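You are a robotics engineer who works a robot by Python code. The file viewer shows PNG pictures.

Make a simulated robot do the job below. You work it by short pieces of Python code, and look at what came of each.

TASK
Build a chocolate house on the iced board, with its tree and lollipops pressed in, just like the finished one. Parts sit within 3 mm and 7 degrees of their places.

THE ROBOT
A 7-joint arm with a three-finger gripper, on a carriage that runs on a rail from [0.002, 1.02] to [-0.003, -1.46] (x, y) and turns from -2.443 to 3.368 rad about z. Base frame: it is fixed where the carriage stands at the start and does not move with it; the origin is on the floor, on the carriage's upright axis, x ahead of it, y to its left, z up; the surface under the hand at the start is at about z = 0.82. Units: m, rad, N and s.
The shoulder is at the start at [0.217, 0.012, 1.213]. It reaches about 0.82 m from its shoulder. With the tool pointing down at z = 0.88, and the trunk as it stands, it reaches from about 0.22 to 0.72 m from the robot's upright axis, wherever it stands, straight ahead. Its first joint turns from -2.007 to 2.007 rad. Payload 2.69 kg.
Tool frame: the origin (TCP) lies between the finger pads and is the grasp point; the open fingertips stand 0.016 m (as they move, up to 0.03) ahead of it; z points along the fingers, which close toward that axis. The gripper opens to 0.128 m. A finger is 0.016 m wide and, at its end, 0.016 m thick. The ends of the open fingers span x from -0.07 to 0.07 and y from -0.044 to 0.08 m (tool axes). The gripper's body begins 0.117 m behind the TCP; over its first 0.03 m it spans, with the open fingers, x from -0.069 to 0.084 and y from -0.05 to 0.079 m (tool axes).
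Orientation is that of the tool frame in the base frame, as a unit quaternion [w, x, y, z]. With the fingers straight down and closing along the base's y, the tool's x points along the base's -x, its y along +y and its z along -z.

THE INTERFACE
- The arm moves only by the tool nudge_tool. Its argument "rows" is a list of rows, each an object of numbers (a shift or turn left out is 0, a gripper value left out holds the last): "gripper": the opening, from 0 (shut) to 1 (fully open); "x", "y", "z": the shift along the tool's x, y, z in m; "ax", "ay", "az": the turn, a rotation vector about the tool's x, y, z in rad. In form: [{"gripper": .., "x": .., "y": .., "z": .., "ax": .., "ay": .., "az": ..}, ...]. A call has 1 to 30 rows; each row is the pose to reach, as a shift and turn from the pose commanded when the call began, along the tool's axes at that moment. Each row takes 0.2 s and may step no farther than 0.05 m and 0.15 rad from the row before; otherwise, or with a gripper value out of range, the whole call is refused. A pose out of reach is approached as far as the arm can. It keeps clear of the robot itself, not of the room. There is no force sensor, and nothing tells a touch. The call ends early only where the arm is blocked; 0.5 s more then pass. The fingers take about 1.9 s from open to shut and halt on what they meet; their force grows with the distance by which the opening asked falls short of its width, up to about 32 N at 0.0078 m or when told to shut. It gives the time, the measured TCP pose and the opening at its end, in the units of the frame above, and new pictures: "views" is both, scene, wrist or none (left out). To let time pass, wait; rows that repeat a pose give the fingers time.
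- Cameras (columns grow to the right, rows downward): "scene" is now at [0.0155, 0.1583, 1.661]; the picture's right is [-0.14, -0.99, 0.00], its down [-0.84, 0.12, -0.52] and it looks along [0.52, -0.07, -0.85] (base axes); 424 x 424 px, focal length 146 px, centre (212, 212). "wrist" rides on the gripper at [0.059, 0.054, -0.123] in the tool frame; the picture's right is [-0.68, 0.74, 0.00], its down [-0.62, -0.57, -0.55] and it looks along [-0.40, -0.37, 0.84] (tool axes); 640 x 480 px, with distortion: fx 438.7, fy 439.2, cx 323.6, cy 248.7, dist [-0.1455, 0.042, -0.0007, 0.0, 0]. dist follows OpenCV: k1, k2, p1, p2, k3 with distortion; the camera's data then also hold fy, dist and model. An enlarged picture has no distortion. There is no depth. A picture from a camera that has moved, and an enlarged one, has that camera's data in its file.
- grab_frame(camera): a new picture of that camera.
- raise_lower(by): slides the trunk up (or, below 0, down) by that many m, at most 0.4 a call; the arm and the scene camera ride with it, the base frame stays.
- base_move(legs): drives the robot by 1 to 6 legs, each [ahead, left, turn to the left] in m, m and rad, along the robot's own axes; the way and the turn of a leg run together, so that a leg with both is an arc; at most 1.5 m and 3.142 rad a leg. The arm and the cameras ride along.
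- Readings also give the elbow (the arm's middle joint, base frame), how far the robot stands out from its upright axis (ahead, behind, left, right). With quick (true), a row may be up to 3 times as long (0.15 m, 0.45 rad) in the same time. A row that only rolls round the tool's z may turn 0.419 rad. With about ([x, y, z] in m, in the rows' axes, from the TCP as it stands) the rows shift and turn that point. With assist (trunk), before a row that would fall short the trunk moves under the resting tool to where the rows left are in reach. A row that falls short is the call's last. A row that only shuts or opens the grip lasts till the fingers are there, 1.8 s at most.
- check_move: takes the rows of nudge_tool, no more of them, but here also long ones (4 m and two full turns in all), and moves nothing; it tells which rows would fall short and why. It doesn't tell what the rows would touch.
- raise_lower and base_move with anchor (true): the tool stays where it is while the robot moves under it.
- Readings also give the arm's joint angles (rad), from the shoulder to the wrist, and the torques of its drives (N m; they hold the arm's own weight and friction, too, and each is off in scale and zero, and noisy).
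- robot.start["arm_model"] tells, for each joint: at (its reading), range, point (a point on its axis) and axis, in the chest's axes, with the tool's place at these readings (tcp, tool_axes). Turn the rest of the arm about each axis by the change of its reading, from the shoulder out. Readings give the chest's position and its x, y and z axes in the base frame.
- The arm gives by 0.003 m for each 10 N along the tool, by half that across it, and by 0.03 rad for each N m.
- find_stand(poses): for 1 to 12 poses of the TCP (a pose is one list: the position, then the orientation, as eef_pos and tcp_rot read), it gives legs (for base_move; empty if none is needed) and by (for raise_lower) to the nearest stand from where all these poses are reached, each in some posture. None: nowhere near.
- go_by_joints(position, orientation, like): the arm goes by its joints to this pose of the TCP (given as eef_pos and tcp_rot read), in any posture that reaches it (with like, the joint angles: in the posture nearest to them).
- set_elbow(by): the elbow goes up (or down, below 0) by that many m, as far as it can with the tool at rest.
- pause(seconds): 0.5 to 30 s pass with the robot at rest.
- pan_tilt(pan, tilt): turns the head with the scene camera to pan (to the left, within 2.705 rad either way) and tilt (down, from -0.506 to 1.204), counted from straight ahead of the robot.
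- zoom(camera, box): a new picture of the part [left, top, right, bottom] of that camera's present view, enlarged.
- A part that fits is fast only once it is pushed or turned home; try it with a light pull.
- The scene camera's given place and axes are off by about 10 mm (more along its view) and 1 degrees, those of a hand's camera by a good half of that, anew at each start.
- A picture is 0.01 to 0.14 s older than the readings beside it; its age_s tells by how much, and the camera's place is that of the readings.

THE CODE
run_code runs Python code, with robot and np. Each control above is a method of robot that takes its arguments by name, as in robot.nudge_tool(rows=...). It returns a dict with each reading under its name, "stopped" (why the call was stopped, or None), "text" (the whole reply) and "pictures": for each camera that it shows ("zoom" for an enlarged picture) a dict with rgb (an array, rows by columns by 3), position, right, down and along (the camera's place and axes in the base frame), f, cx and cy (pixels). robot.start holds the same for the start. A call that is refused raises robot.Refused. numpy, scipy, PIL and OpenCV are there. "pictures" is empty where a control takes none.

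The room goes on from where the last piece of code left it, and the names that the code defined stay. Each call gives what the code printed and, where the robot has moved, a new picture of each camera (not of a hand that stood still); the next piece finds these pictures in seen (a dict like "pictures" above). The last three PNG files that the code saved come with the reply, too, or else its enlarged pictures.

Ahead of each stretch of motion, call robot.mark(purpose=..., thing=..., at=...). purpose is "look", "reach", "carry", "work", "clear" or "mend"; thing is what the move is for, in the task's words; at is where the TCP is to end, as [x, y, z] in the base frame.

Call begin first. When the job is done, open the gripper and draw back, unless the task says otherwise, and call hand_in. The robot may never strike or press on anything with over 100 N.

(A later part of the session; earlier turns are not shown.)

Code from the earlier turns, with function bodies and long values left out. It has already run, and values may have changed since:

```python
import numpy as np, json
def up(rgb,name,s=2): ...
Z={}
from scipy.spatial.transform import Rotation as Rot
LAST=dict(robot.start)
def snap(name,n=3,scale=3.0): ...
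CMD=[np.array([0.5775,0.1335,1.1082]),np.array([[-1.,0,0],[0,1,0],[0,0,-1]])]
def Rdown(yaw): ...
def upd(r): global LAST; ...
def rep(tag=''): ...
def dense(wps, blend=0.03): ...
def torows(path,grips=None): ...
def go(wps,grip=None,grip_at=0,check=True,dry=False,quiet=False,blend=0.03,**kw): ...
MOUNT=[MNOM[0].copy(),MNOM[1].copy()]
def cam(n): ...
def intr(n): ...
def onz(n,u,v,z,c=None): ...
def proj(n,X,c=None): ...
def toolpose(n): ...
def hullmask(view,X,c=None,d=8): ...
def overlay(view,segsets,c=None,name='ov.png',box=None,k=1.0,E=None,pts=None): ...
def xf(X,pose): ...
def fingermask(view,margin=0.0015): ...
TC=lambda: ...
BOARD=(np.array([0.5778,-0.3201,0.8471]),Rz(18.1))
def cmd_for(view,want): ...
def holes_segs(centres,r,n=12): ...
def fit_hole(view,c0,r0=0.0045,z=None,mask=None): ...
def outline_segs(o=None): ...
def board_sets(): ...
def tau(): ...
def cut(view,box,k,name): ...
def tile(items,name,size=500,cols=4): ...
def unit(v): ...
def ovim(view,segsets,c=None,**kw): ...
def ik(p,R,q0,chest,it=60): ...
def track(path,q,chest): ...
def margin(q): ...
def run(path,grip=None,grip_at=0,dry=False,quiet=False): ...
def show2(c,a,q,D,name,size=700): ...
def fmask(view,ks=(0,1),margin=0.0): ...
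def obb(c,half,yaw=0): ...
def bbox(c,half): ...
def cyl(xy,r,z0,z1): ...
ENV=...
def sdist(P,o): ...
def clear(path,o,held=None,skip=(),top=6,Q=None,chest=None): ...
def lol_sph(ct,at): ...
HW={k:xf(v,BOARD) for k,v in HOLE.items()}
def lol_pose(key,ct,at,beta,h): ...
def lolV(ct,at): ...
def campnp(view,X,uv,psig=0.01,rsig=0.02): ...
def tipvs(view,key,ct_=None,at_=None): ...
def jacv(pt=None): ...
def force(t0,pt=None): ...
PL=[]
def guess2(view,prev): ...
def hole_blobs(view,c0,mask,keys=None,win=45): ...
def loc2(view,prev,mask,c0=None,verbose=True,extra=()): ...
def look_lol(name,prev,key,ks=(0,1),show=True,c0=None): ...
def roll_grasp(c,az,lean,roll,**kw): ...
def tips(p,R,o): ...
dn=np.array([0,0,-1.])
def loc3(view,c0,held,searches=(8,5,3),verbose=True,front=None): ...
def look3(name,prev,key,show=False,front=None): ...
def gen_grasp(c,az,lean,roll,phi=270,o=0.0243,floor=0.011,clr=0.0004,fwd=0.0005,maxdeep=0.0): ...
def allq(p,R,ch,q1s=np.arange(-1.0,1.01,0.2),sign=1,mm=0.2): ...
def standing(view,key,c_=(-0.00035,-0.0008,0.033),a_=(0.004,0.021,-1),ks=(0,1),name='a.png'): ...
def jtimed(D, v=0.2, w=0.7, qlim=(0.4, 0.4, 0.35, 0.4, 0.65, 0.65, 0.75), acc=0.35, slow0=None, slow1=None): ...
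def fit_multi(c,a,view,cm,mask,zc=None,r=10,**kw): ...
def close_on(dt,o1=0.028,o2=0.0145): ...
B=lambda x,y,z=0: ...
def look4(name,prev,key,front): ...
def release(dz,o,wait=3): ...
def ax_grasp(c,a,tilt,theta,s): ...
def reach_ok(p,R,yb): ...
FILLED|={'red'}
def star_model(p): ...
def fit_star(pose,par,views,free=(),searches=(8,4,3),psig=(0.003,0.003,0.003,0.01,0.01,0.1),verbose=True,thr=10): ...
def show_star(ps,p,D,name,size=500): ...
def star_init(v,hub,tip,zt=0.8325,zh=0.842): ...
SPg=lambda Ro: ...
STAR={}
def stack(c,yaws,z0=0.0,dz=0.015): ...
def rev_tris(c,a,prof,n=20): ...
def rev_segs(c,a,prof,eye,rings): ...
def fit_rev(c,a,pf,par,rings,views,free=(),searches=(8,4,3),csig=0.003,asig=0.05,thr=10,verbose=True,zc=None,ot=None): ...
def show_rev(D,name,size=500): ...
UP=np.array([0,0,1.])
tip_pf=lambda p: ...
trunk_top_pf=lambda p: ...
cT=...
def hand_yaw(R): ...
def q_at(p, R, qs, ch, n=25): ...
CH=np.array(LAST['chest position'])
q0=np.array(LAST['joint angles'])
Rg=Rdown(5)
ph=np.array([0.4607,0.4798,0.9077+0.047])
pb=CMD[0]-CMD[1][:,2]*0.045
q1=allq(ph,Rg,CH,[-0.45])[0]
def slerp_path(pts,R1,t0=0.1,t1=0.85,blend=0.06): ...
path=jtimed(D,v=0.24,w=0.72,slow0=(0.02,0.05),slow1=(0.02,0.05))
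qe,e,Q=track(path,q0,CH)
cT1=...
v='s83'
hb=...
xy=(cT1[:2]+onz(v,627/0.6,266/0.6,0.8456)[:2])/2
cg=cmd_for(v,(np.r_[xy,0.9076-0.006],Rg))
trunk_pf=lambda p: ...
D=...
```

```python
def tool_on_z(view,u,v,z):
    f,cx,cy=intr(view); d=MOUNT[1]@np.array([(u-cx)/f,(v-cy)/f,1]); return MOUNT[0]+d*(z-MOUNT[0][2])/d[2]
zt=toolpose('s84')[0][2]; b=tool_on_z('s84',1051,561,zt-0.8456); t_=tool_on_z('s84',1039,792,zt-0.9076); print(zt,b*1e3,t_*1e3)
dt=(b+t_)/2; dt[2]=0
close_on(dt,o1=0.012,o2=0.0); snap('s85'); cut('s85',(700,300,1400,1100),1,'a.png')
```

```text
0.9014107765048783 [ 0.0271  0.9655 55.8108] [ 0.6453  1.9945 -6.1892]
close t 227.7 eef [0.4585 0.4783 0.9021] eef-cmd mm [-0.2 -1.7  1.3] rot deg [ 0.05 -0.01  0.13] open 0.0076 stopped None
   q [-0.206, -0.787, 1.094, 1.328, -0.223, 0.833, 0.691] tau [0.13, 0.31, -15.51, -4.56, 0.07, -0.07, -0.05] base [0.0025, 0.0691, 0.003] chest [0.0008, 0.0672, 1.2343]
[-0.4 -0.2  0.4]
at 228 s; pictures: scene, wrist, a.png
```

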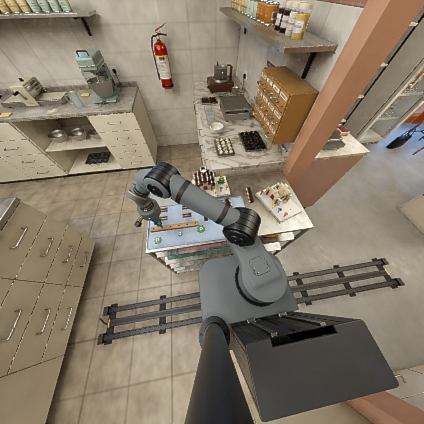

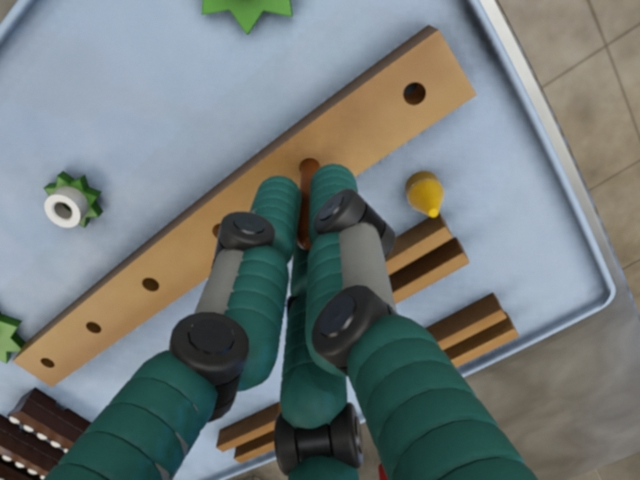

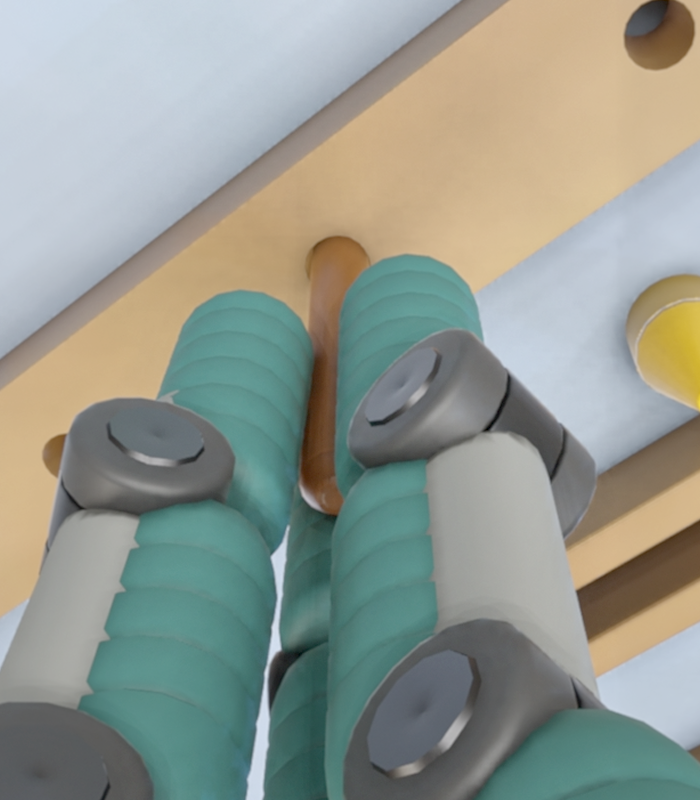

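```python
del ENV['trunk']; H=np.array([(0,0,z,0.004) for z in np.linspace(0.02,0.071,8)])
CH=np.array(LAST['chest position']); q0=np.array(LAST['joint angles']); p0=CMD[0].copy()
p1=HW['tree']+[0,0,0.075+0.009]; R1=Rdown(0); print(p1)
D=slerp_path([(*(p0+[0,0,0.095]),0.05),(0.47,0.05,1.0,0.2),(*np.r_[p1[:2],1.0],0.045),p1],R1,t0=0.15,t1=0.8)
path=jtimed(D,v=0.26,w=0.72,slow0=(0.025,0.05),slow1=(0.025,0.045))
run(path,dry=True); qe,e,Q=track(path,q0,CH); clear(path[5:],0.008,H,Q=Q[5:],chest=CH,top=8); print([np.round(p,3).tolist() for p,R in path[:6]])
```

```text
[ 0.4595 -0.3719  0.9308]
35 rows; every row is in reach | my ik err 0.0 end q [ 1.11 -0.38  1.    1.4  -0.23  0.86 -0.96] min|q6| 0.52 margin 0.35 max step [0.08 0.07 0.07 0.08 0.02 0.06 0.14]
  clear: held-board 9 (row 29, z71), held-table 33 (row 29, z71), held-blue 33 (row 20, z71), held-yellow 36 (row 19, z71), held-orange 47 (row 21, z71), hand-orange 55 (row 29, z20), held-blue_s 56 (row 20, z71), hand-board 56 (row 29, z20)
[[0.459, 0.48, 0.907], [0.459, 0.48, 0.917], [0.459, 0.48, 0.927], [0.459, 0.48, 0.945], [0.459, 0.476, 0.972], [0.459, 0.458, 0.99]]
at 228 s; pictures: scene, wrist
```

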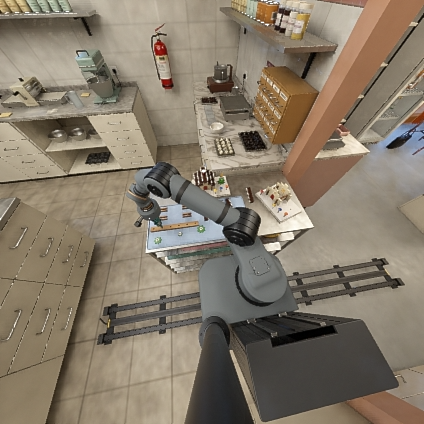

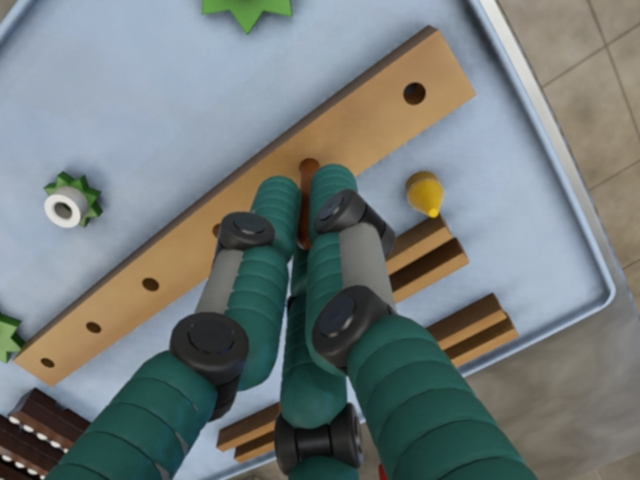

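```python
QL=(0.5,0.5,0.4,0.45,0.65,0.65,0.78)
D=slerp_path([(*(p0+[0,0,0.098]),0.05),(0.535,0.05,1.0,0.25),(*np.r_[p1[:2],1.003],0.045),p1+[0,0,0.003]],R1,t0=0.15,t1=0.8)
path=jtimed(D,v=0.235,w=0.72,qlim=QL,acc=0.45,slow0=(0.02,0.06),slow1=(0.015,0.05))
run(path,dry=True); qe,e,Q=track(path,q0,CH); clear(path[5:],0.008,H,Q=Q[5:],chest=CH,top=8)
if len(path)<=30:
    robot.mark(purpose='carry',thing='tree trunk',at=[0.4595,-0.3719,0.913])
    run(path); snap('s86'); overlay('s86',[s for s,_ in board_sets()],name='a.png',k=0.6)
```

```text
29 rows; every row is in reach | my ik err 0.0 end q [ 1.09 -0.35  0.99  1.41 -0.23  0.86 -0.97] min|q6| 0.64 margin 0.54 max step [0.09 0.06 0.08 0.09 0.02 0.07 0.11]
  clear: held-board 12 (row 23, z71), held-yellow 35 (row 16, z71), held-table 36 (row 23, z71), held-blue 39 (row 16, z71), held-gab1 45 (row 16, z71), held-walls 47 (row 16, z71), hand-orange 56 (row 23, z20), held-orange 57 (row 17, z71)
run t 233.9 eef [ 0.4607 -0.3714  0.9336] eef-cmd mm [ 1.2  0.5 -0.2] rot deg [-0.11  0.23  0.  ] open 0.0076 stopped None
   q [1.094, -0.353, 1.005, 1.386, -0.237, 0.878, -0.963] tau [-0.16, -0.06, -15.05, -4.46, 0.03, 0.01, 0.01] base [0.0025, 0.0691, 0.003] chest [0.0005, 0.0667, 1.236]
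at 234 s; pictures: scene, wrist, a.png
```

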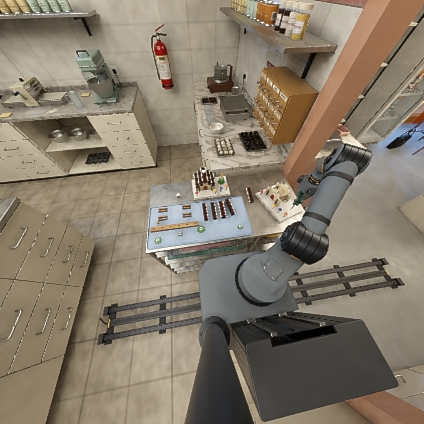

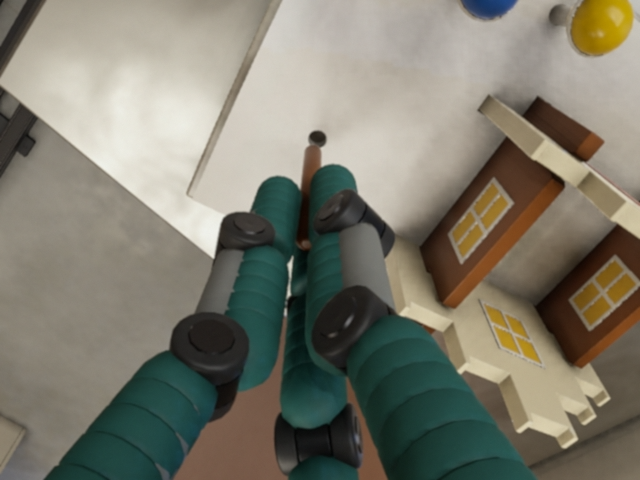

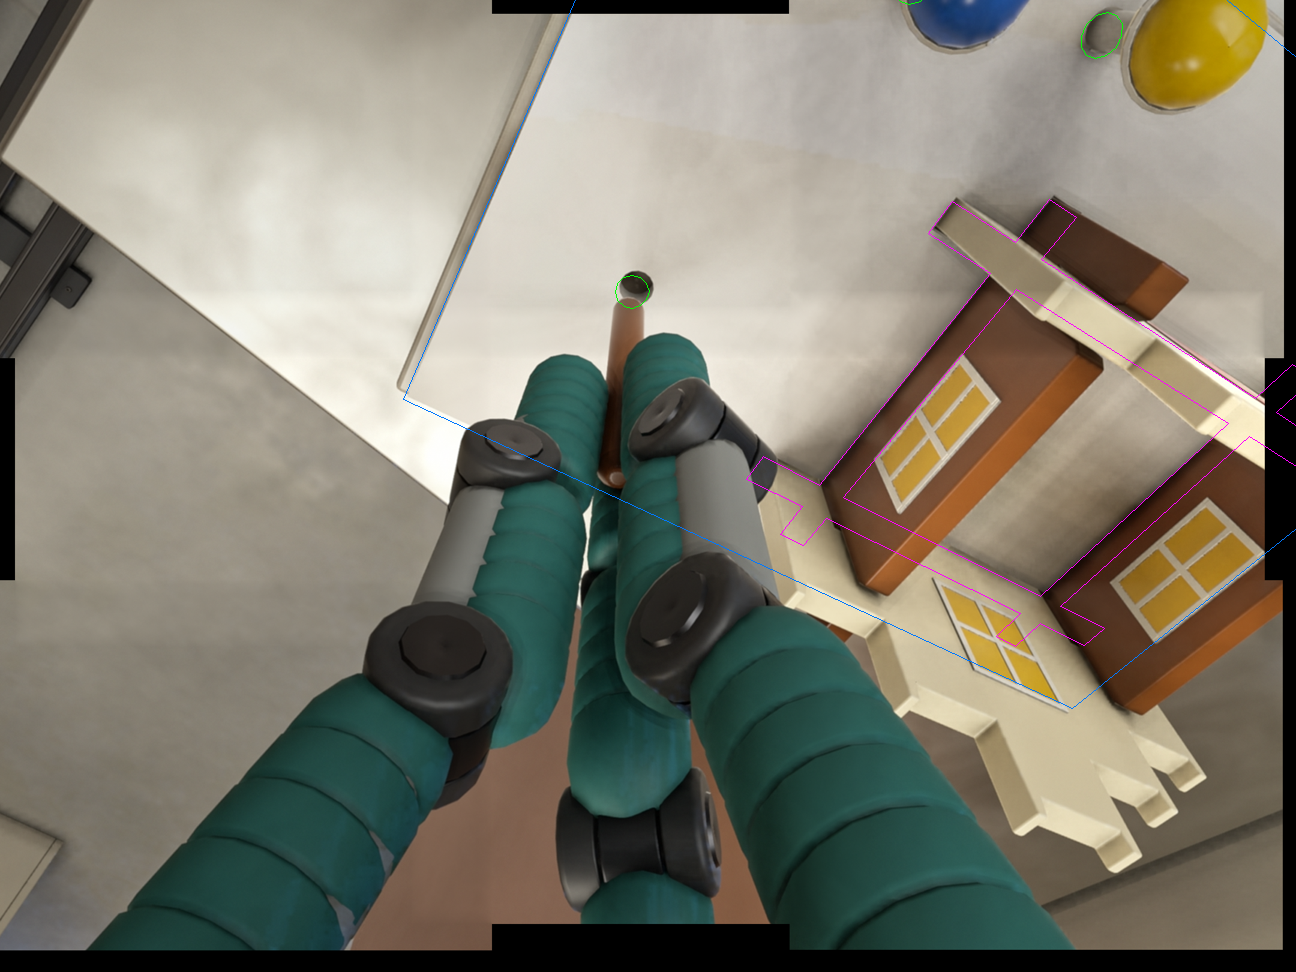

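```python
k=1/0.6
X=np.array([HW['tree'],B(-170.7,-72.3),B(-70.2,46.7),B(-49.6,58.9)]); uv=np.array([(636,287),(406,396),(956,198),(1055,196)])*k
c0=campnp('s86',X,uv,psig=0.003,rsig=0.004)
FR5=np.array([[B(-49.6,-36),B(-49.6,36)],[B(-70.2,37.7),B(-70.2,46.7)],[B(40.5,-36),B(40.5,15)],[B(-49.6,47),B(-49.6,58.9)],[B(-70.2,37.7),B(-50,37.7)]])
trV=np.array([[x,y,z] for x in(-0.004,0.004) for y in(-0.004,0.004) for z in(0,0.07)])
E=loc3('s86',c0,trV,searches=(8,5,3),front=FR5)
overlay('s86',[FR5,xf(outline_segs(),BOARD),holes_segs([HW['tree']],0.0045,16)],E=E,name='a.png',box=(600,200,1900,1100),k=1.0); tile([('s86',1050,520,90)],'b.png',size=720,cols=1)
z=robot.zoom(camera='scene',box=[262,160,332,230])['pictures']['zoom']; up(z['rgb'],'c.png',2); Z['sc86']=z
```

```text
pnp [ 0.1 -1.4  0.2] [0.01 0.03 0.14] [-0.5  1.3  0.1 -0.7  1.1  0.  -0.8 -0.6]
loc3 n 204 med 0.12 inl 0.99 -cmd [ 0.67 -1.92  0.12] deg [-0.09  0.27 -0.07] sd [0.06 0.17 0.09]
at 234 s; pictures: a.png, b.png, c.png
```

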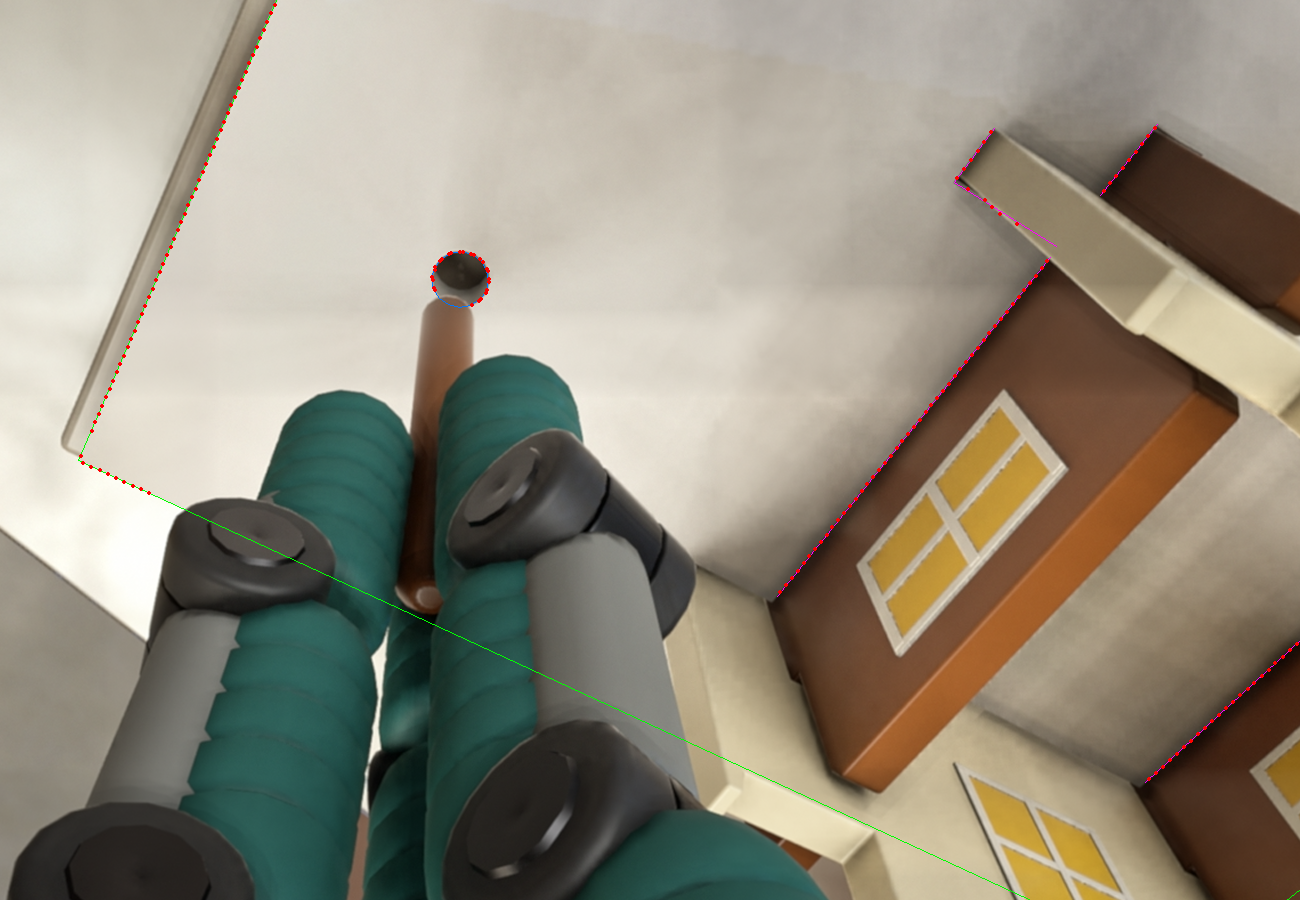

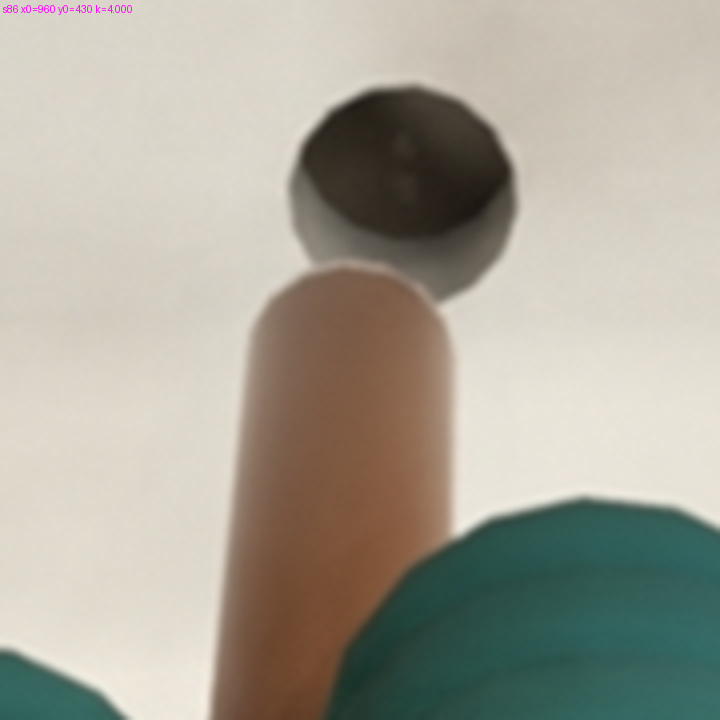

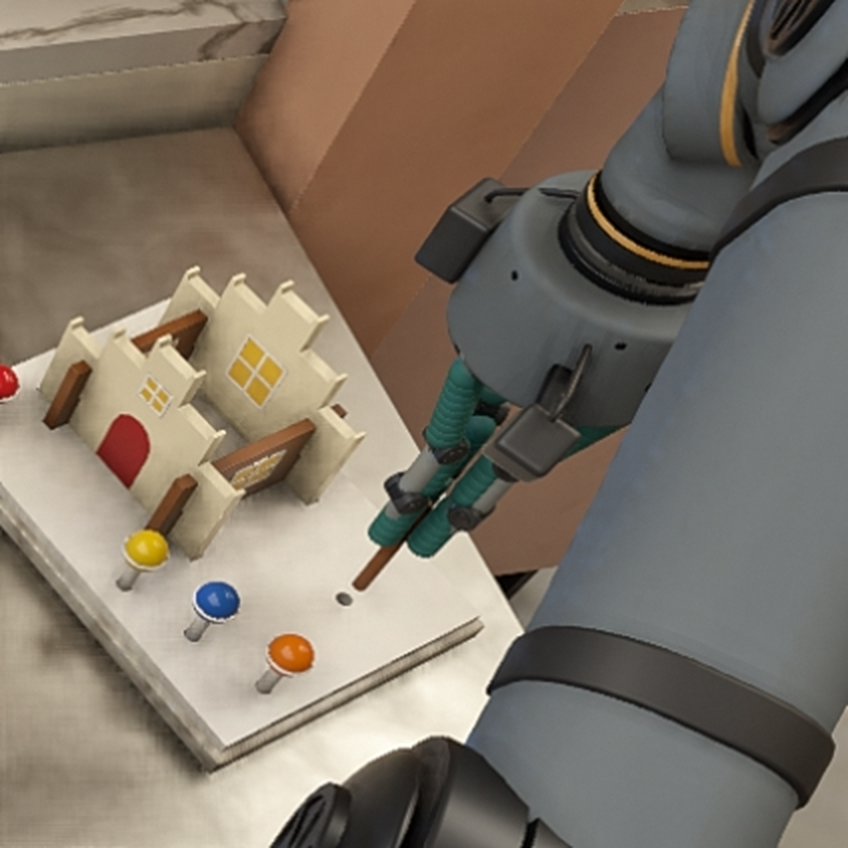

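```python
low_pf=lambda p:[(0.02,0.004),(p[0],0.004)]
cH,aH,LPp,D=fit_rev([0,0,0],[0,0,1],low_pf,[0.069],(1,),{'s86':(TC(),fmask('s86',(0,1),0.0008))},free=(0,),searches=(10,5,3),asig=0.001,csig=0.00006); show_rev(D,'a.png',500)
t=toolpose('s86'); ring=xf(cH+aH*LPp[0],t); print('ring vs hole',(ring-HW['tree'])*1e3,'axis',np.degrees((t[1]@aH)[:2]),'tool vs hole',(t[0]-HW['tree'])*1e3)
# the same seen by the scene camera
w='sc86'; hp=np.array([344,598])/2; tp=np.array([358,586])/2; sh=hp-proj(w,HW['tree']); print(sh,[(h,np.round(proj(w,np.r_[ring[:2],0.8468+h])+sh,1).tolist()) for h in(0.01,0.013,0.016,0.019)],tp)
tile([('sc86',177,294,20)],'b.png',size=600,cols=1)
```

```text
n 42 med 0.5 c [-0.03  0.01  0.  ] a [ 0.0021 -0.0015  1.    ] sd [0.09 0.06 0.06 0.06 0.04] par [72.11]
ring vs hole [ 0.2    -2.1305 15.0191] axis [-0.3965 -0.1792] tool vs hole [ 0.6677 -1.9164 87.1236]
[-10.1095  -0.1308] [(0.01, [178.1, 293.7]), (0.013, [179.4, 292.2]), (0.016, [180.7, 290.7]), (0.019, [182.1, 289.1])] [179. 293.]
at 234 s; pictures: a.png, b.png
```

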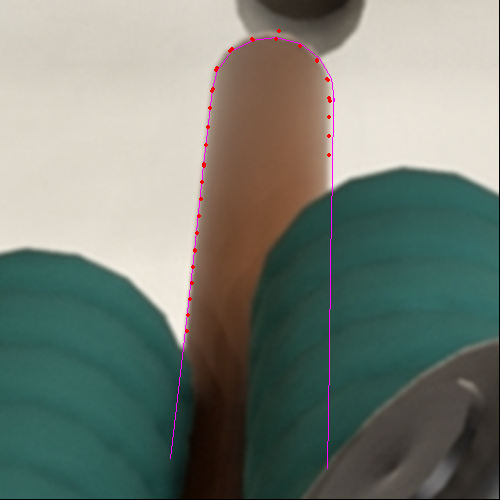

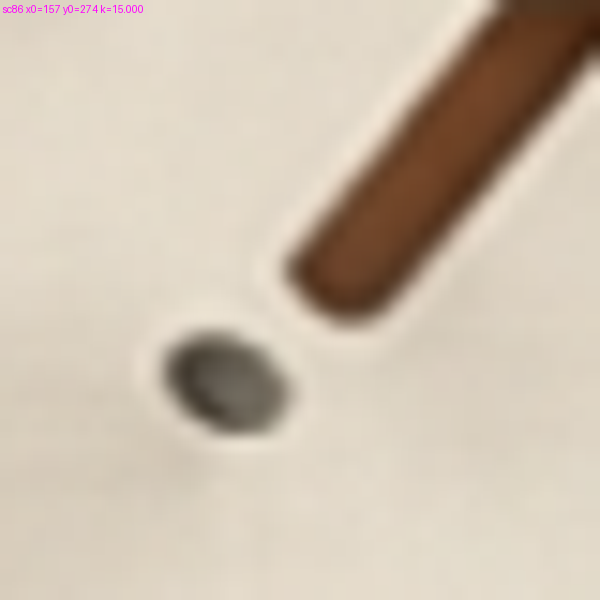

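```python
LTR=0.0722; aH=unit([0.001,-0.001,1]); cH=np.zeros(3)
Rw=Rot.from_rotvec(np.cross(t[1]@aH,dn)).as_matrix()@t[1]; want=(HW['tree']+[0,0,0.0025]-Rw@(cH+aH*LTR),Rw); cg=cmd_for('s86',want)
go([(cg[0]+[0,0,0.006],cg[1],0.003),cg],v=0.02,slow1=(0.004,0.008))
def look_tr(name,prev):
    snap(name); E=loc3(name,guess2(name,prev),trV,searches=(14,8,5,3),front=FR5); t=toolpose(name)
    c_,a_,L_,D=fit_rev([0,0,0],[0,0,1],low_pf,[LTR],(1,),{name:(TC(),fmask(name,(0,1),0.0008))},free=(0,),searches=(4,3),asig=0.001,csig=0.00006,verbose=False)
    d=xf(cH+aH*LTR,t)-HW['tree']; print('ring vs hole',np.round(d*1e3,2),'tilt',np.round(np.degrees((t[1]@aH)[:2]),2),'| fit ring',np.round((xf(c_+a_*L_[0],t)-HW['tree'])*1e3,2))
    ovim(name,[holes_segs([HW['tree']],0.0045,16)],box=(970,440,1130,600),k=4).save('a.png'); return d
d=look_tr('s87','s86')
```

```text
go t 235.2 eef [ 0.4603 -0.3704  0.921 ] eef-cmd mm [ 1.5 -0.4 -0.3] rot deg [ 0.08  0.1  -0.11] open 0.0076 stopped None
   q [1.101, -0.354, 1.028, 1.396, -0.208, 0.834, -0.969] tau [0.39, 0.2, -14.98, -4.1, 0.08, -0.07, 0.01] base [0.0025, 0.0691, 0.003] chest [0.0005, 0.0668, 1.236]
loc3 n 193 med 0.09 inl 0.97 -cmd [ 0.35 -1.43  0.33] deg [ 0.08  0.04 -0.07] sd [0.05 0.14 0.07]
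ring vs hole [-0.02  0.71  2.7 ] tilt [0.23 0.18] | fit ring [0.04 0.78 0.3 ]
at 235 s; pictures: scene, wrist, a.png
```

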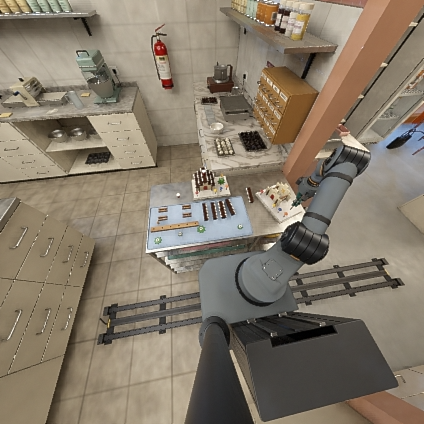

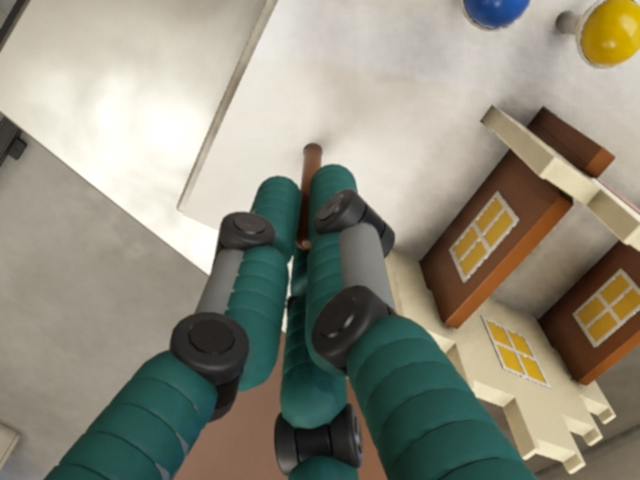

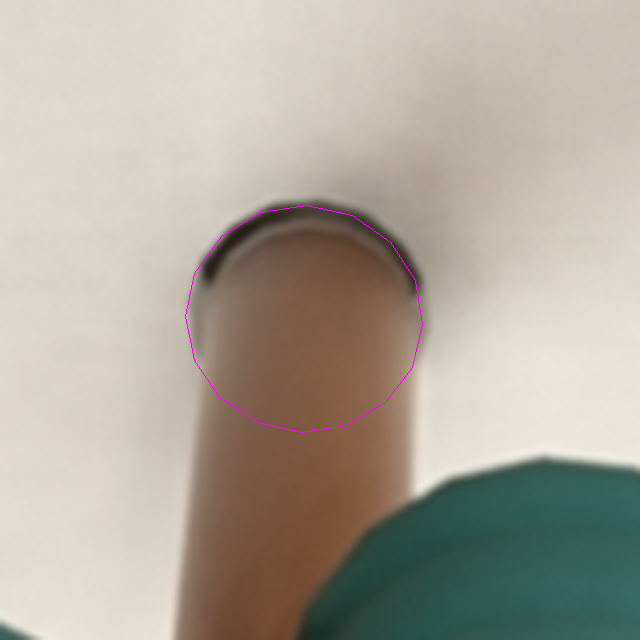

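```python
tau0=tau(); e0=np.array(LAST['eef_pos'])-CMD[0]
def steps(ps,g=None):
    r=robot.nudge_tool(rows=torows([(np.array(p,float),CMD[1]) for p in ps],g)); CMD[0]=np.array(ps[-1],float); upd(r); rep('steps')
    if r['stopped']: print(r['text'])
p0=CMD[0].copy(); dl=np.array([0,-0.0006,0])
steps([p0+dl+[0,0,-z] for z in(0.0008,0.002,0.0032,0.0043,0.0043)]); print(force(tau0),(np.array(LAST['eef_pos'])-CMD[0]-e0)*1e3)
d=look_tr('s88','s87')
```

```text
steps t 236.3 eef [ 0.4584 -0.3711  0.9182] eef-cmd mm [-0.4 -0.5  1.2] rot deg [ 0.08  0.1  -0.11] open 0.0076 stopped None
   q [1.1, -0.353, 1.038, 1.391, -0.204, 0.829, -0.969] tau [0.38, 0.65, -14.78, -4.71, 0.02, -0.06, -0.09] base [0.0025, 0.0691, 0.003] chest [0.0005, 0.0668, 1.236]
[-0.2  1.   0.7] [-1.9 -0.1  1.5]
loc3 n 185 med 0.09 inl 1.0 -cmd [ 0.16 -1.36  0.82] deg [ 0.05  0.04 -0.08] sd [0.05 0.21 0.09]
ring vs hole [-0.21  0.13 -1.1 ] tilt [0.24 0.14] | fit ring [-0.16  0.2  -1.18]
at 236 s; pictures: scene, wrist, a.png
```

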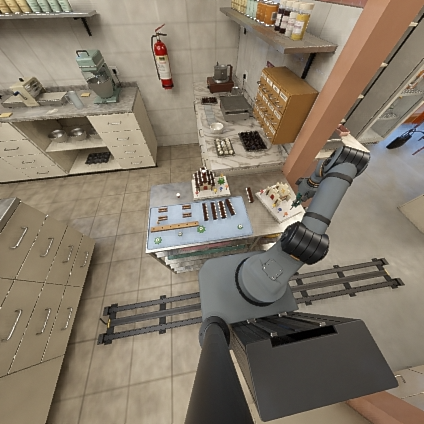

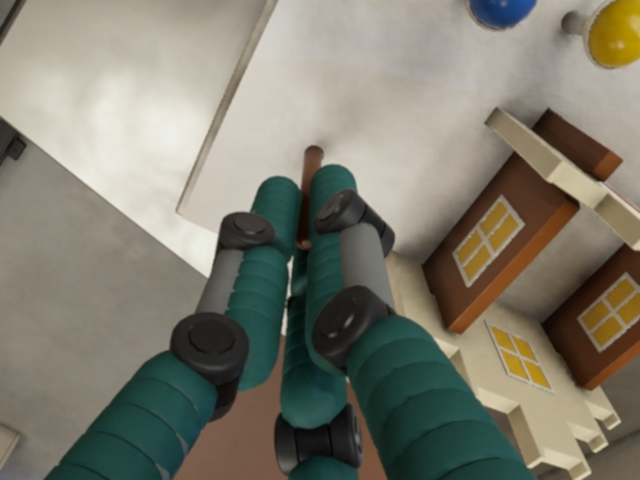

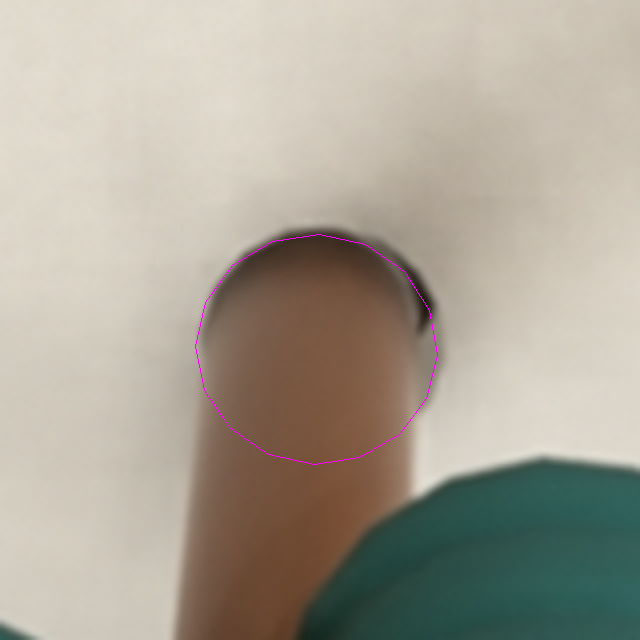

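```python
p0=CMD[0].copy()+[0.0001,0,0]
steps([p0+[0,0,-z] for z in(0.001,0.0025,0.004,0.004)]); F=force(tau0); print(F)
if F[2]<4:
    robot.mark(purpose='work',thing='tree trunk',at=[round(float(x),4) for x in CMD[0]-[0,0,0.003]])
    steps([p0+[0,0,-z] for z in(0.0055,0.0075,0.0095,0.0115,0.012,0.012)]); print(force(tau0),tau()-tau0)
d=look_tr('s89','s88'); tile([('s88',1040,680,200),('s89',1040,680,200)],'b.png',size=500,cols=2)
```

```text
steps t 237.2 eef [ 0.4592 -0.3714  0.9147] eef-cmd mm [ 0.3 -0.8  1.7] rot deg [ 0.08  0.1  -0.11] open 0.0076 stopped None
   q [1.098, -0.353, 1.047, 1.389, -0.204, 0.822, -0.965] tau [0.62, 0.01, -14.12, -3.81, 0.04, -0.23, -0.01] base [0.0025, 0.0691, 0.003] chest [0.0003, 0.0671, 1.2361]
[-0.4  0.3  2.3]
steps t 238.5 eef [ 0.4591 -0.3712  0.9146] eef-cmd mm [ 0.2 -0.6  9.6] rot deg [-0.04 -0.24 -0.12] open 0.0076 stopped None
   q [1.096, -0.351, 1.051, 1.384, -0.202, 0.819, -0.963] tau [0.3, 0.32, -7.82, -1.74, -0.06, -0.49, -0.08] base [0.0025, 0.0691, 0.003] chest [-0.0022, 0.0687, 1.2343]
[-1.1  1.4 17.3] [-0.09  0.12  7.16  2.36 -0.14 -0.42 -0.09]
loc3 n 189 med 0.08 inl 1.0 -cmd [ 0.19 -0.79  9.83] deg [-0.16 -0.14 -0.12] sd [0.05 0.17 0.08]
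ring vs hole [ 0.14  0.44 -4.09] tilt [ 0.41 -0.07] | fit ring [ 0.17  0.49 -1.95]
at 239 s; pictures: scene, wrist, a.png, b.png
```

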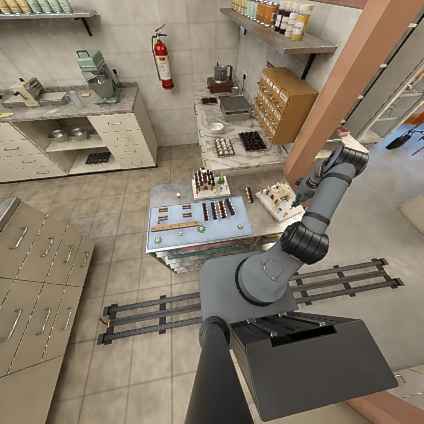

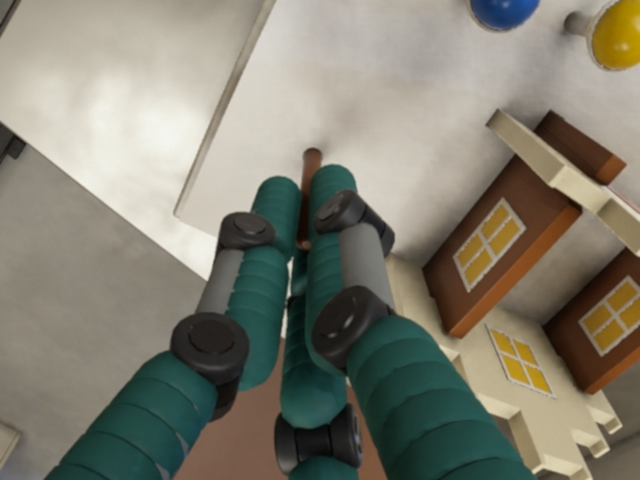

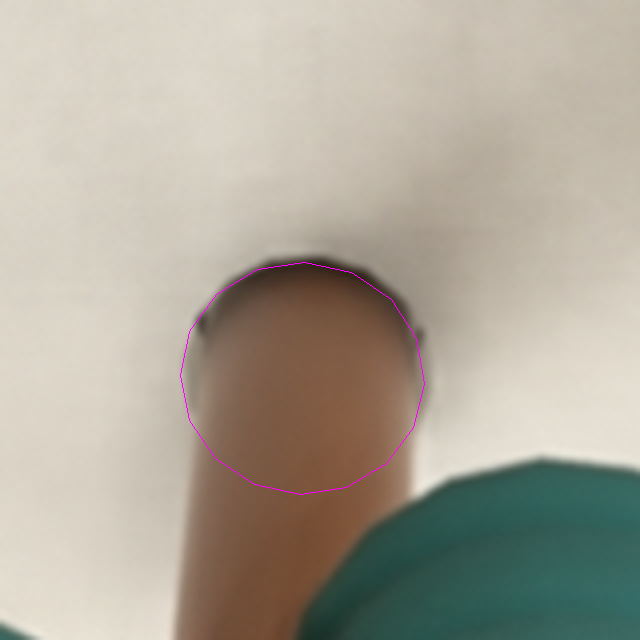

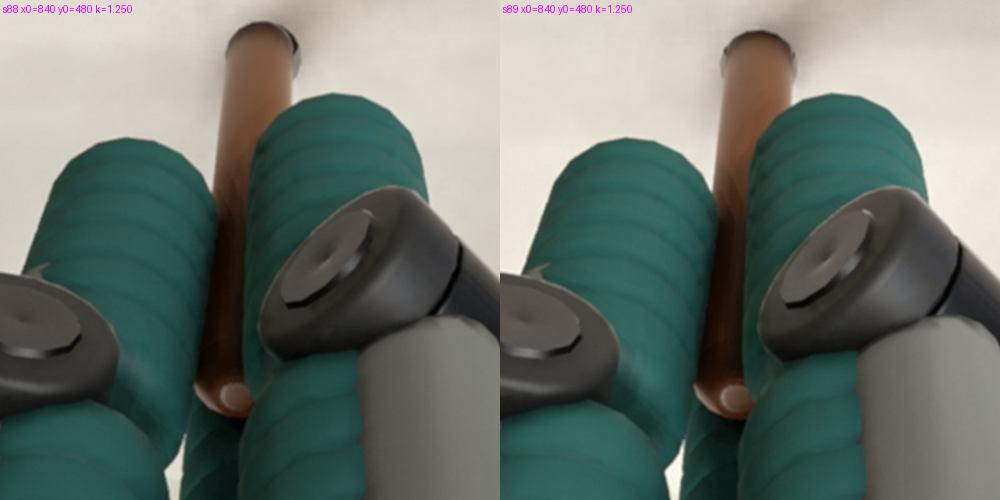

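```python
p0=CMD[0].copy()
steps([p0+[0,0,z] for z in(0.003,0.006,0.0085,0.01,0.0105,0.0105)]); print(force(tau0),tau()-tau0)
d=look_tr('s90','s89')
```

```text
steps t 239.8 eef [ 0.4593 -0.3714  0.9147] eef-cmd mm [ 0.4 -0.8 -0.8] rot deg [ 0.19 -0.01 -0.23] open 0.0076 stopped None
   q [1.098, -0.351, 1.044, 1.395, -0.202, 0.819, -0.963] tau [0.87, 0.57, -16.02, -5.02, -0.08, -0.17, -0.06] base [0.0025, 0.0691, 0.003] chest [-0.0001, 0.0663, 1.2353]
[-0.   1.1 -2. ] [ 0.48  0.37 -1.04 -0.92 -0.16 -0.1  -0.07]
loc3 n 191 med 0.09 inl 0.98 -cmd [ 0.35 -0.93 -0.64] deg [ 0.02  0.04 -0.15] sd [0.05 0.15 0.07]
ring vs hole [ 0.07  0.53 -4.06] tilt [0.23 0.11] | fit ring [ 0.13  0.58 -2.28]
at 240 s; pictures: scene, wrist, a.png
```

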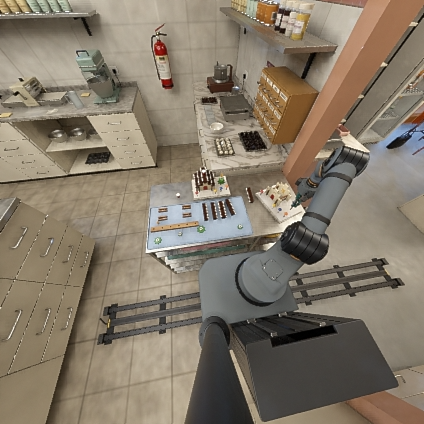

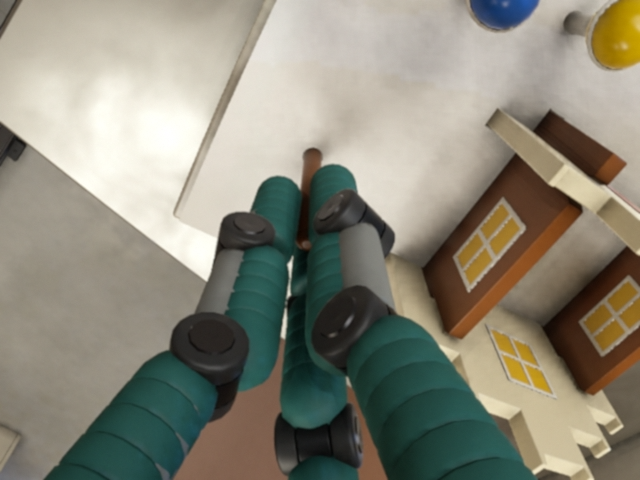

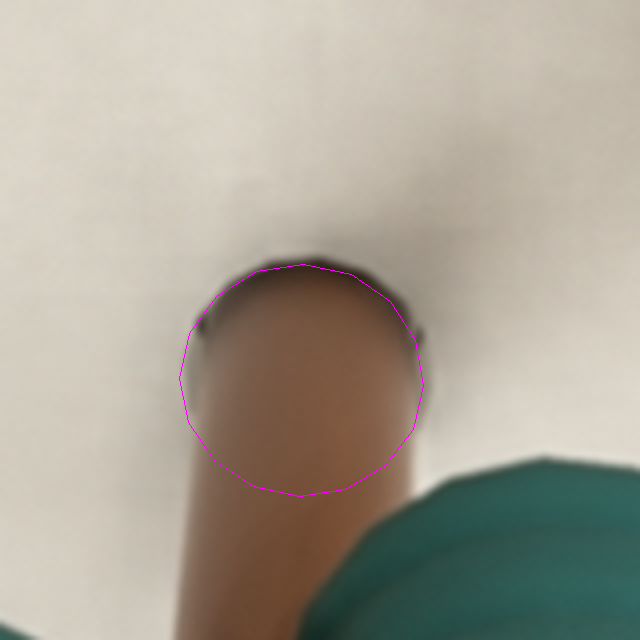

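```python
robot.mark(purpose='clear',thing='tree trunk',at=[round(float(x),4) for x in CMD[0]+[0,0,0.06]])
release(-0.0012,0.030,2); snap('s91'); E=loc3('s91',guess2('s91','s90'),trV,searches=(14,8,5,3),front=FR5)
TRL=0.0743
full_pf=lambda p:[(0.003,0.004),(p[0]-0.0052,0.004),(p[0],0.0018)]
cS,aS,pS,D=fit_rev(HW['tree'],UP,full_pf,[TRL],(1,2),{'s91':(cam('s91'),fmask('s91',(0,1),0.0008))},free=(0,),searches=(10,5,3),asig=0.003,csig=0.0001); show_rev(D,'a.png',700)
print((cS+aS*pS[0]-HW['tree'])*1e3)
z=robot.zoom(camera='scene',box=[262,160,332,230])['pictures']['zoom']; up(z['rgb'],'c.png',2)
```

```text
open t 241.1 eef [ 0.4595 -0.3718  0.9151] eef-cmd mm [ 0.6 -1.2  0.8] rot deg [ 0.19 -0.01 -0.23] open 0.0306 stopped None
   q [1.096, -0.349, 1.045, 1.389, -0.204, 0.822, -0.965] tau [0.41, 0.26, -14.72, -4.4, 0.03, 0.0, -0.05] base [0.0025, 0.0691, 0.003] chest [-0.0004, 0.0665, 1.2354]
loc3 n 157 med 0.08 inl 0.99 -cmd [ 0.58 -1.39  0.98] deg [ 0.05  0.04 -0.21] sd [0.07 0.17 0.13]
n 117 med 0.42 c [ 461.83 -374.21  846.77] a [-0.0305  0.0384  0.9988] sd [0.4  0.43 0.1  0.44 0.13] par [73.44]
[ 0.115   0.549  73.3474]
at 241 s; pictures: scene, wrist, a.png, c.png
```

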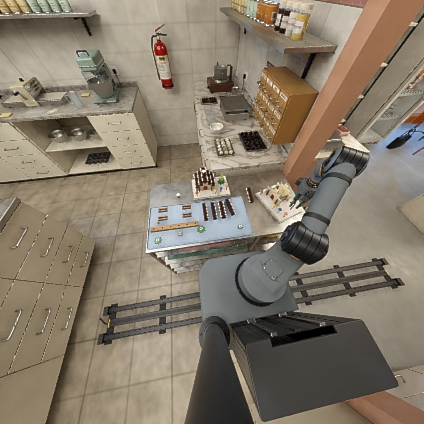

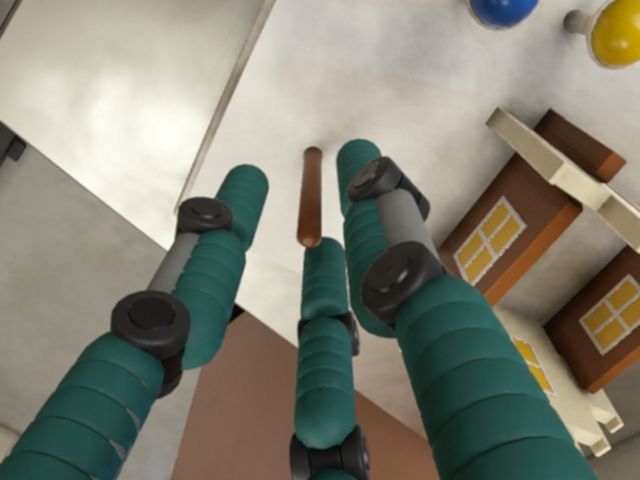

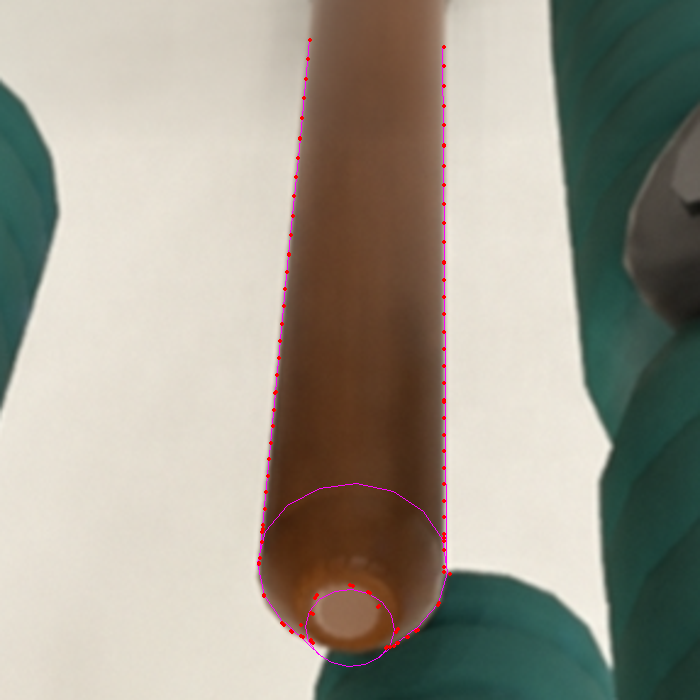

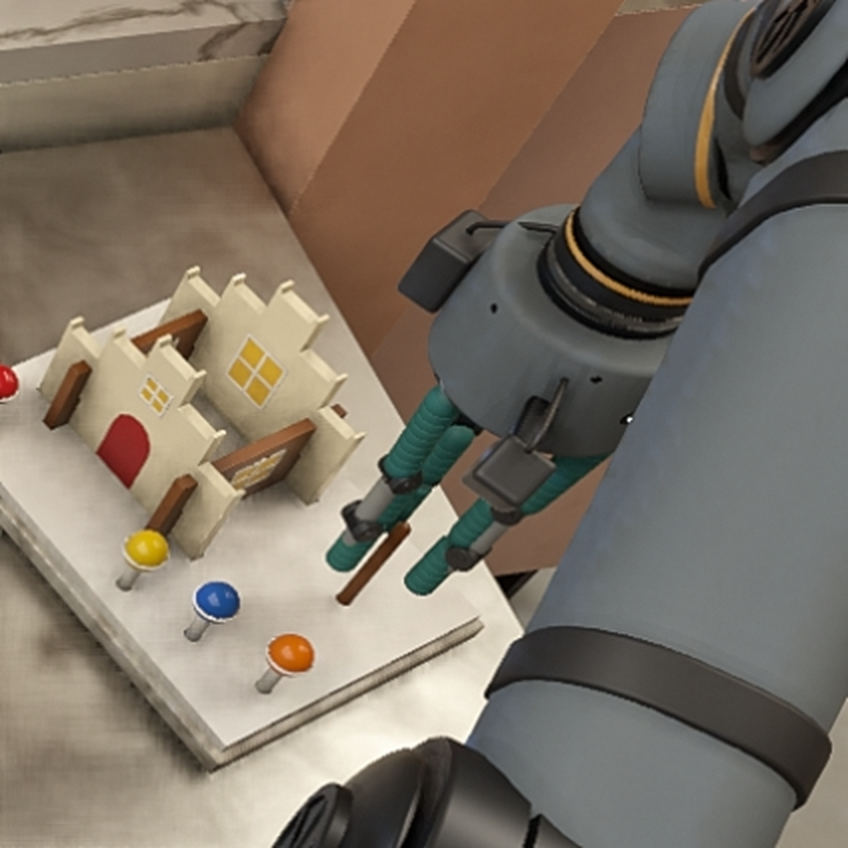

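```python
ENV['trunk']=cyl(HW['tree'][:2],0.004,0.846,0.9205); TRV=np.array([HW['tree']+[x,y,z] for x in(-0.004,0.004) for y in(-0.004,0.004) for z in(0,0.074)]); PL.append(TRV); FILLED|={'tree'}
for n,k_ in((1,'st1'),(2,'st2'),(3,'st3'),(4,'st4')): ENV[k_]=cyl(STAR[n][0][0][:2],STAR[n][1][0],0.8275,0.8335); ENV[k_+'h']=cyl(STAR[n][0][0][:2],0.009,0.8275,0.8425)
def yaw_of(R): return np.degrees(np.arctan2(R[1,0],R[0,0]))
BY=17.96; SYAW={1:BY+22.5,2:BY,3:BY+22.5,4:BY}
def pick_yaw(n,place=0,pref=15):
    d=(yaw_of(STAR[n][0][1])-SYAW[n]+place-pref+22.5)%45-22.5+pref; return d
GZ=0.0349   # TCP above a star's underside
def to_star(n,yaw,via,dry=False,hov=0.03,g=0.026):
    CH=np.array(LAST['chest position']); q0=np.array(LAST['joint angles']); p0=CMD[0].copy(); ph=STAR[n][0][0]+[0,0,GZ+hov]; ph[2]=0.8275+GZ+hov
    D=slerp_path([(*np.r_[p0[:2],0.995],0.04)]+via+[(*np.r_[ph[:2],0.955],0.05),ph],Rdown(yaw),t0=0.12,t1=0.8)
    path=jtimed(D,v=0.235,w=0.72,qlim=QL,acc=0.45,slow0=(0.02,0.07),slow1=(0.02,0.05))
    run(path,dry=True); qe,e,Q=track(path,q0,CH); clear(path,LAST['opening'],Q=Q,chest=CH,top=6)
    return path
print({n:round(pick_yaw(n),1) for n in(1,2,3,4)})
path=to_star(1,pick_yaw(1),[(0.50,-0.07,0.995,0.2)])
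```

```text
{1: np.float64(22.5), 2: np.float64(31.8), 3: np.float64(33.7), 4: np.float64(0.2)}
23 rows; every row is in reach | my ik err 0.0 end q [ 0.34 -1.16  0.85  2.14 -0.04  0.17  0.38] min|q6| 0.17 margin 0.31 max step [0.08 0.06 0.08 0.09 0.02 0.07 0.12]
  clear: hand-trunk 10 (row 0, z1), hand-rack 21 (row 22, z22), hand-st1h 23 (row 22, z22), hand-st1 29 (row 22, z22), hand-B1 31 (row 22, z22), hand-tray 35 (row 22, z22)
at 241 s; pictures: scene, wrist
```

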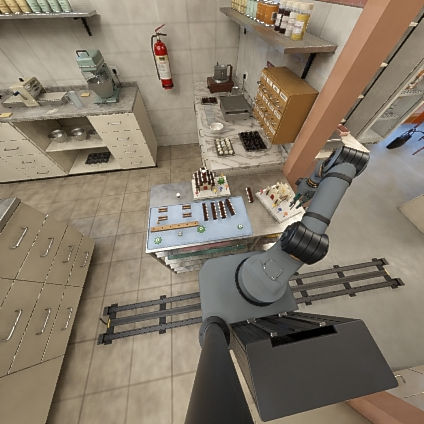

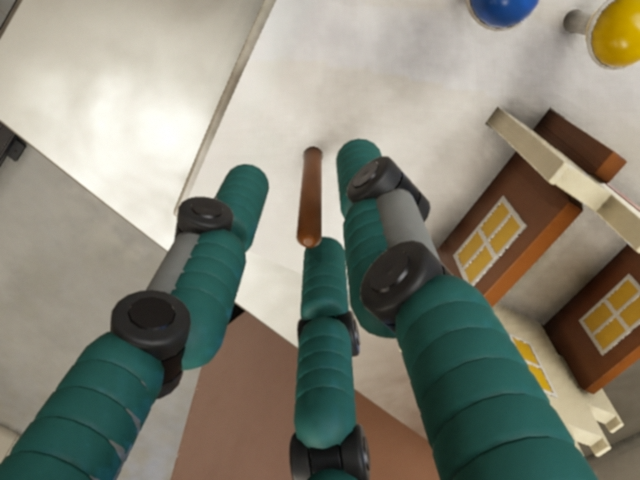

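```python
CH=np.array(LAST['chest position']); q0=np.array(LAST['joint angles'])
for dzc in(-0.1,-0.14):
    ch=CH+[0,0,dzc]; qt,_=ik(HW['tree']+[0,0,0.12],Rdown(0),q0,ch,it=80); print(dzc,'tree hover',np.round(qt,2))
    for nm,p,yaw in[(n,np.r_[STAR[n][0][0][:2],0.8625],pick_yaw(n)) for n in(1,2,3,4)]+[('tip',np.array([0.5067,0.51,0.856]),20)]:
        P=[HW['tree']+[0,0,0.15],np.array([0.52,(p[1]-0.37)/2,0.995]),np.r_[p[:2],0.96],p]; pa=[(a+(b-a)*t,Rdown(yaw*min(1,(i+t)/2))) for i,(a,b) in enumerate(zip(P[:-1],P[1:])) for t in np.linspace(0,1,12)]
        q,e,Q=track(pa,qt,ch); print('  ',nm,np.round(q,2),round(e,4),'min q6',np.abs(Q[:,5]).min().round(2),'margin',min(map(margin,Q)).round(2))
```

```text
-0.1 tree hover [ 1.07 -0.32  0.74  1.31 -0.36  1.28 -1.11]
   1 [ 0.32 -1.14  0.61  2.18 -0.1   0.4   0.32] 0.0 min q6 0.4 margin 0.38
   2 [-0.23 -0.93  0.92  1.43 -0.24  0.92  0.37] 0.0 min q6 0.92 margin 0.62
   3 [ 0.86 -1.05  0.51  2.5  -0.04  0.15 -0.44] 0.0 min q6 0.15 margin 0.07
   4 [ 0.01 -1.04  0.72  1.91 -0.15  0.59  0.87] 0.0 min q6 0.59 margin 0.5
   tip [-0.32 -0.6   1.14  0.97 -0.34  1.22  0.24] 0.0 min q6 1.03 margin 0.63
-0.14 tree hover [ 1.05 -0.3   0.69  1.23 -0.42  1.45 -1.17]
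   1 [ 0.29 -1.1   0.48  2.18 -0.14  0.55  0.28] 0.0 min q6 0.55 margin 0.38
   2 [-0.23 -0.94  0.84  1.41 -0.28  1.05  0.33] 0.0 min q6 1.05 margin 0.57
   3 [ 0.82 -1.    0.34  2.5  -0.09  0.35 -0.5 ] 0.0 min q6 0.35 margin 0.06
   4 [-0.   -1.02  0.61  1.91 -0.19  0.73  0.83] 0.0 min q6 0.73 margin 0.52
   tip [-0.31 -0.61  1.07  0.94 -0.38  1.34  0.2 ] 0.0 min q6 1.22 margin 0.57
at 241 s; pictures: none, as the robot has not moved
```

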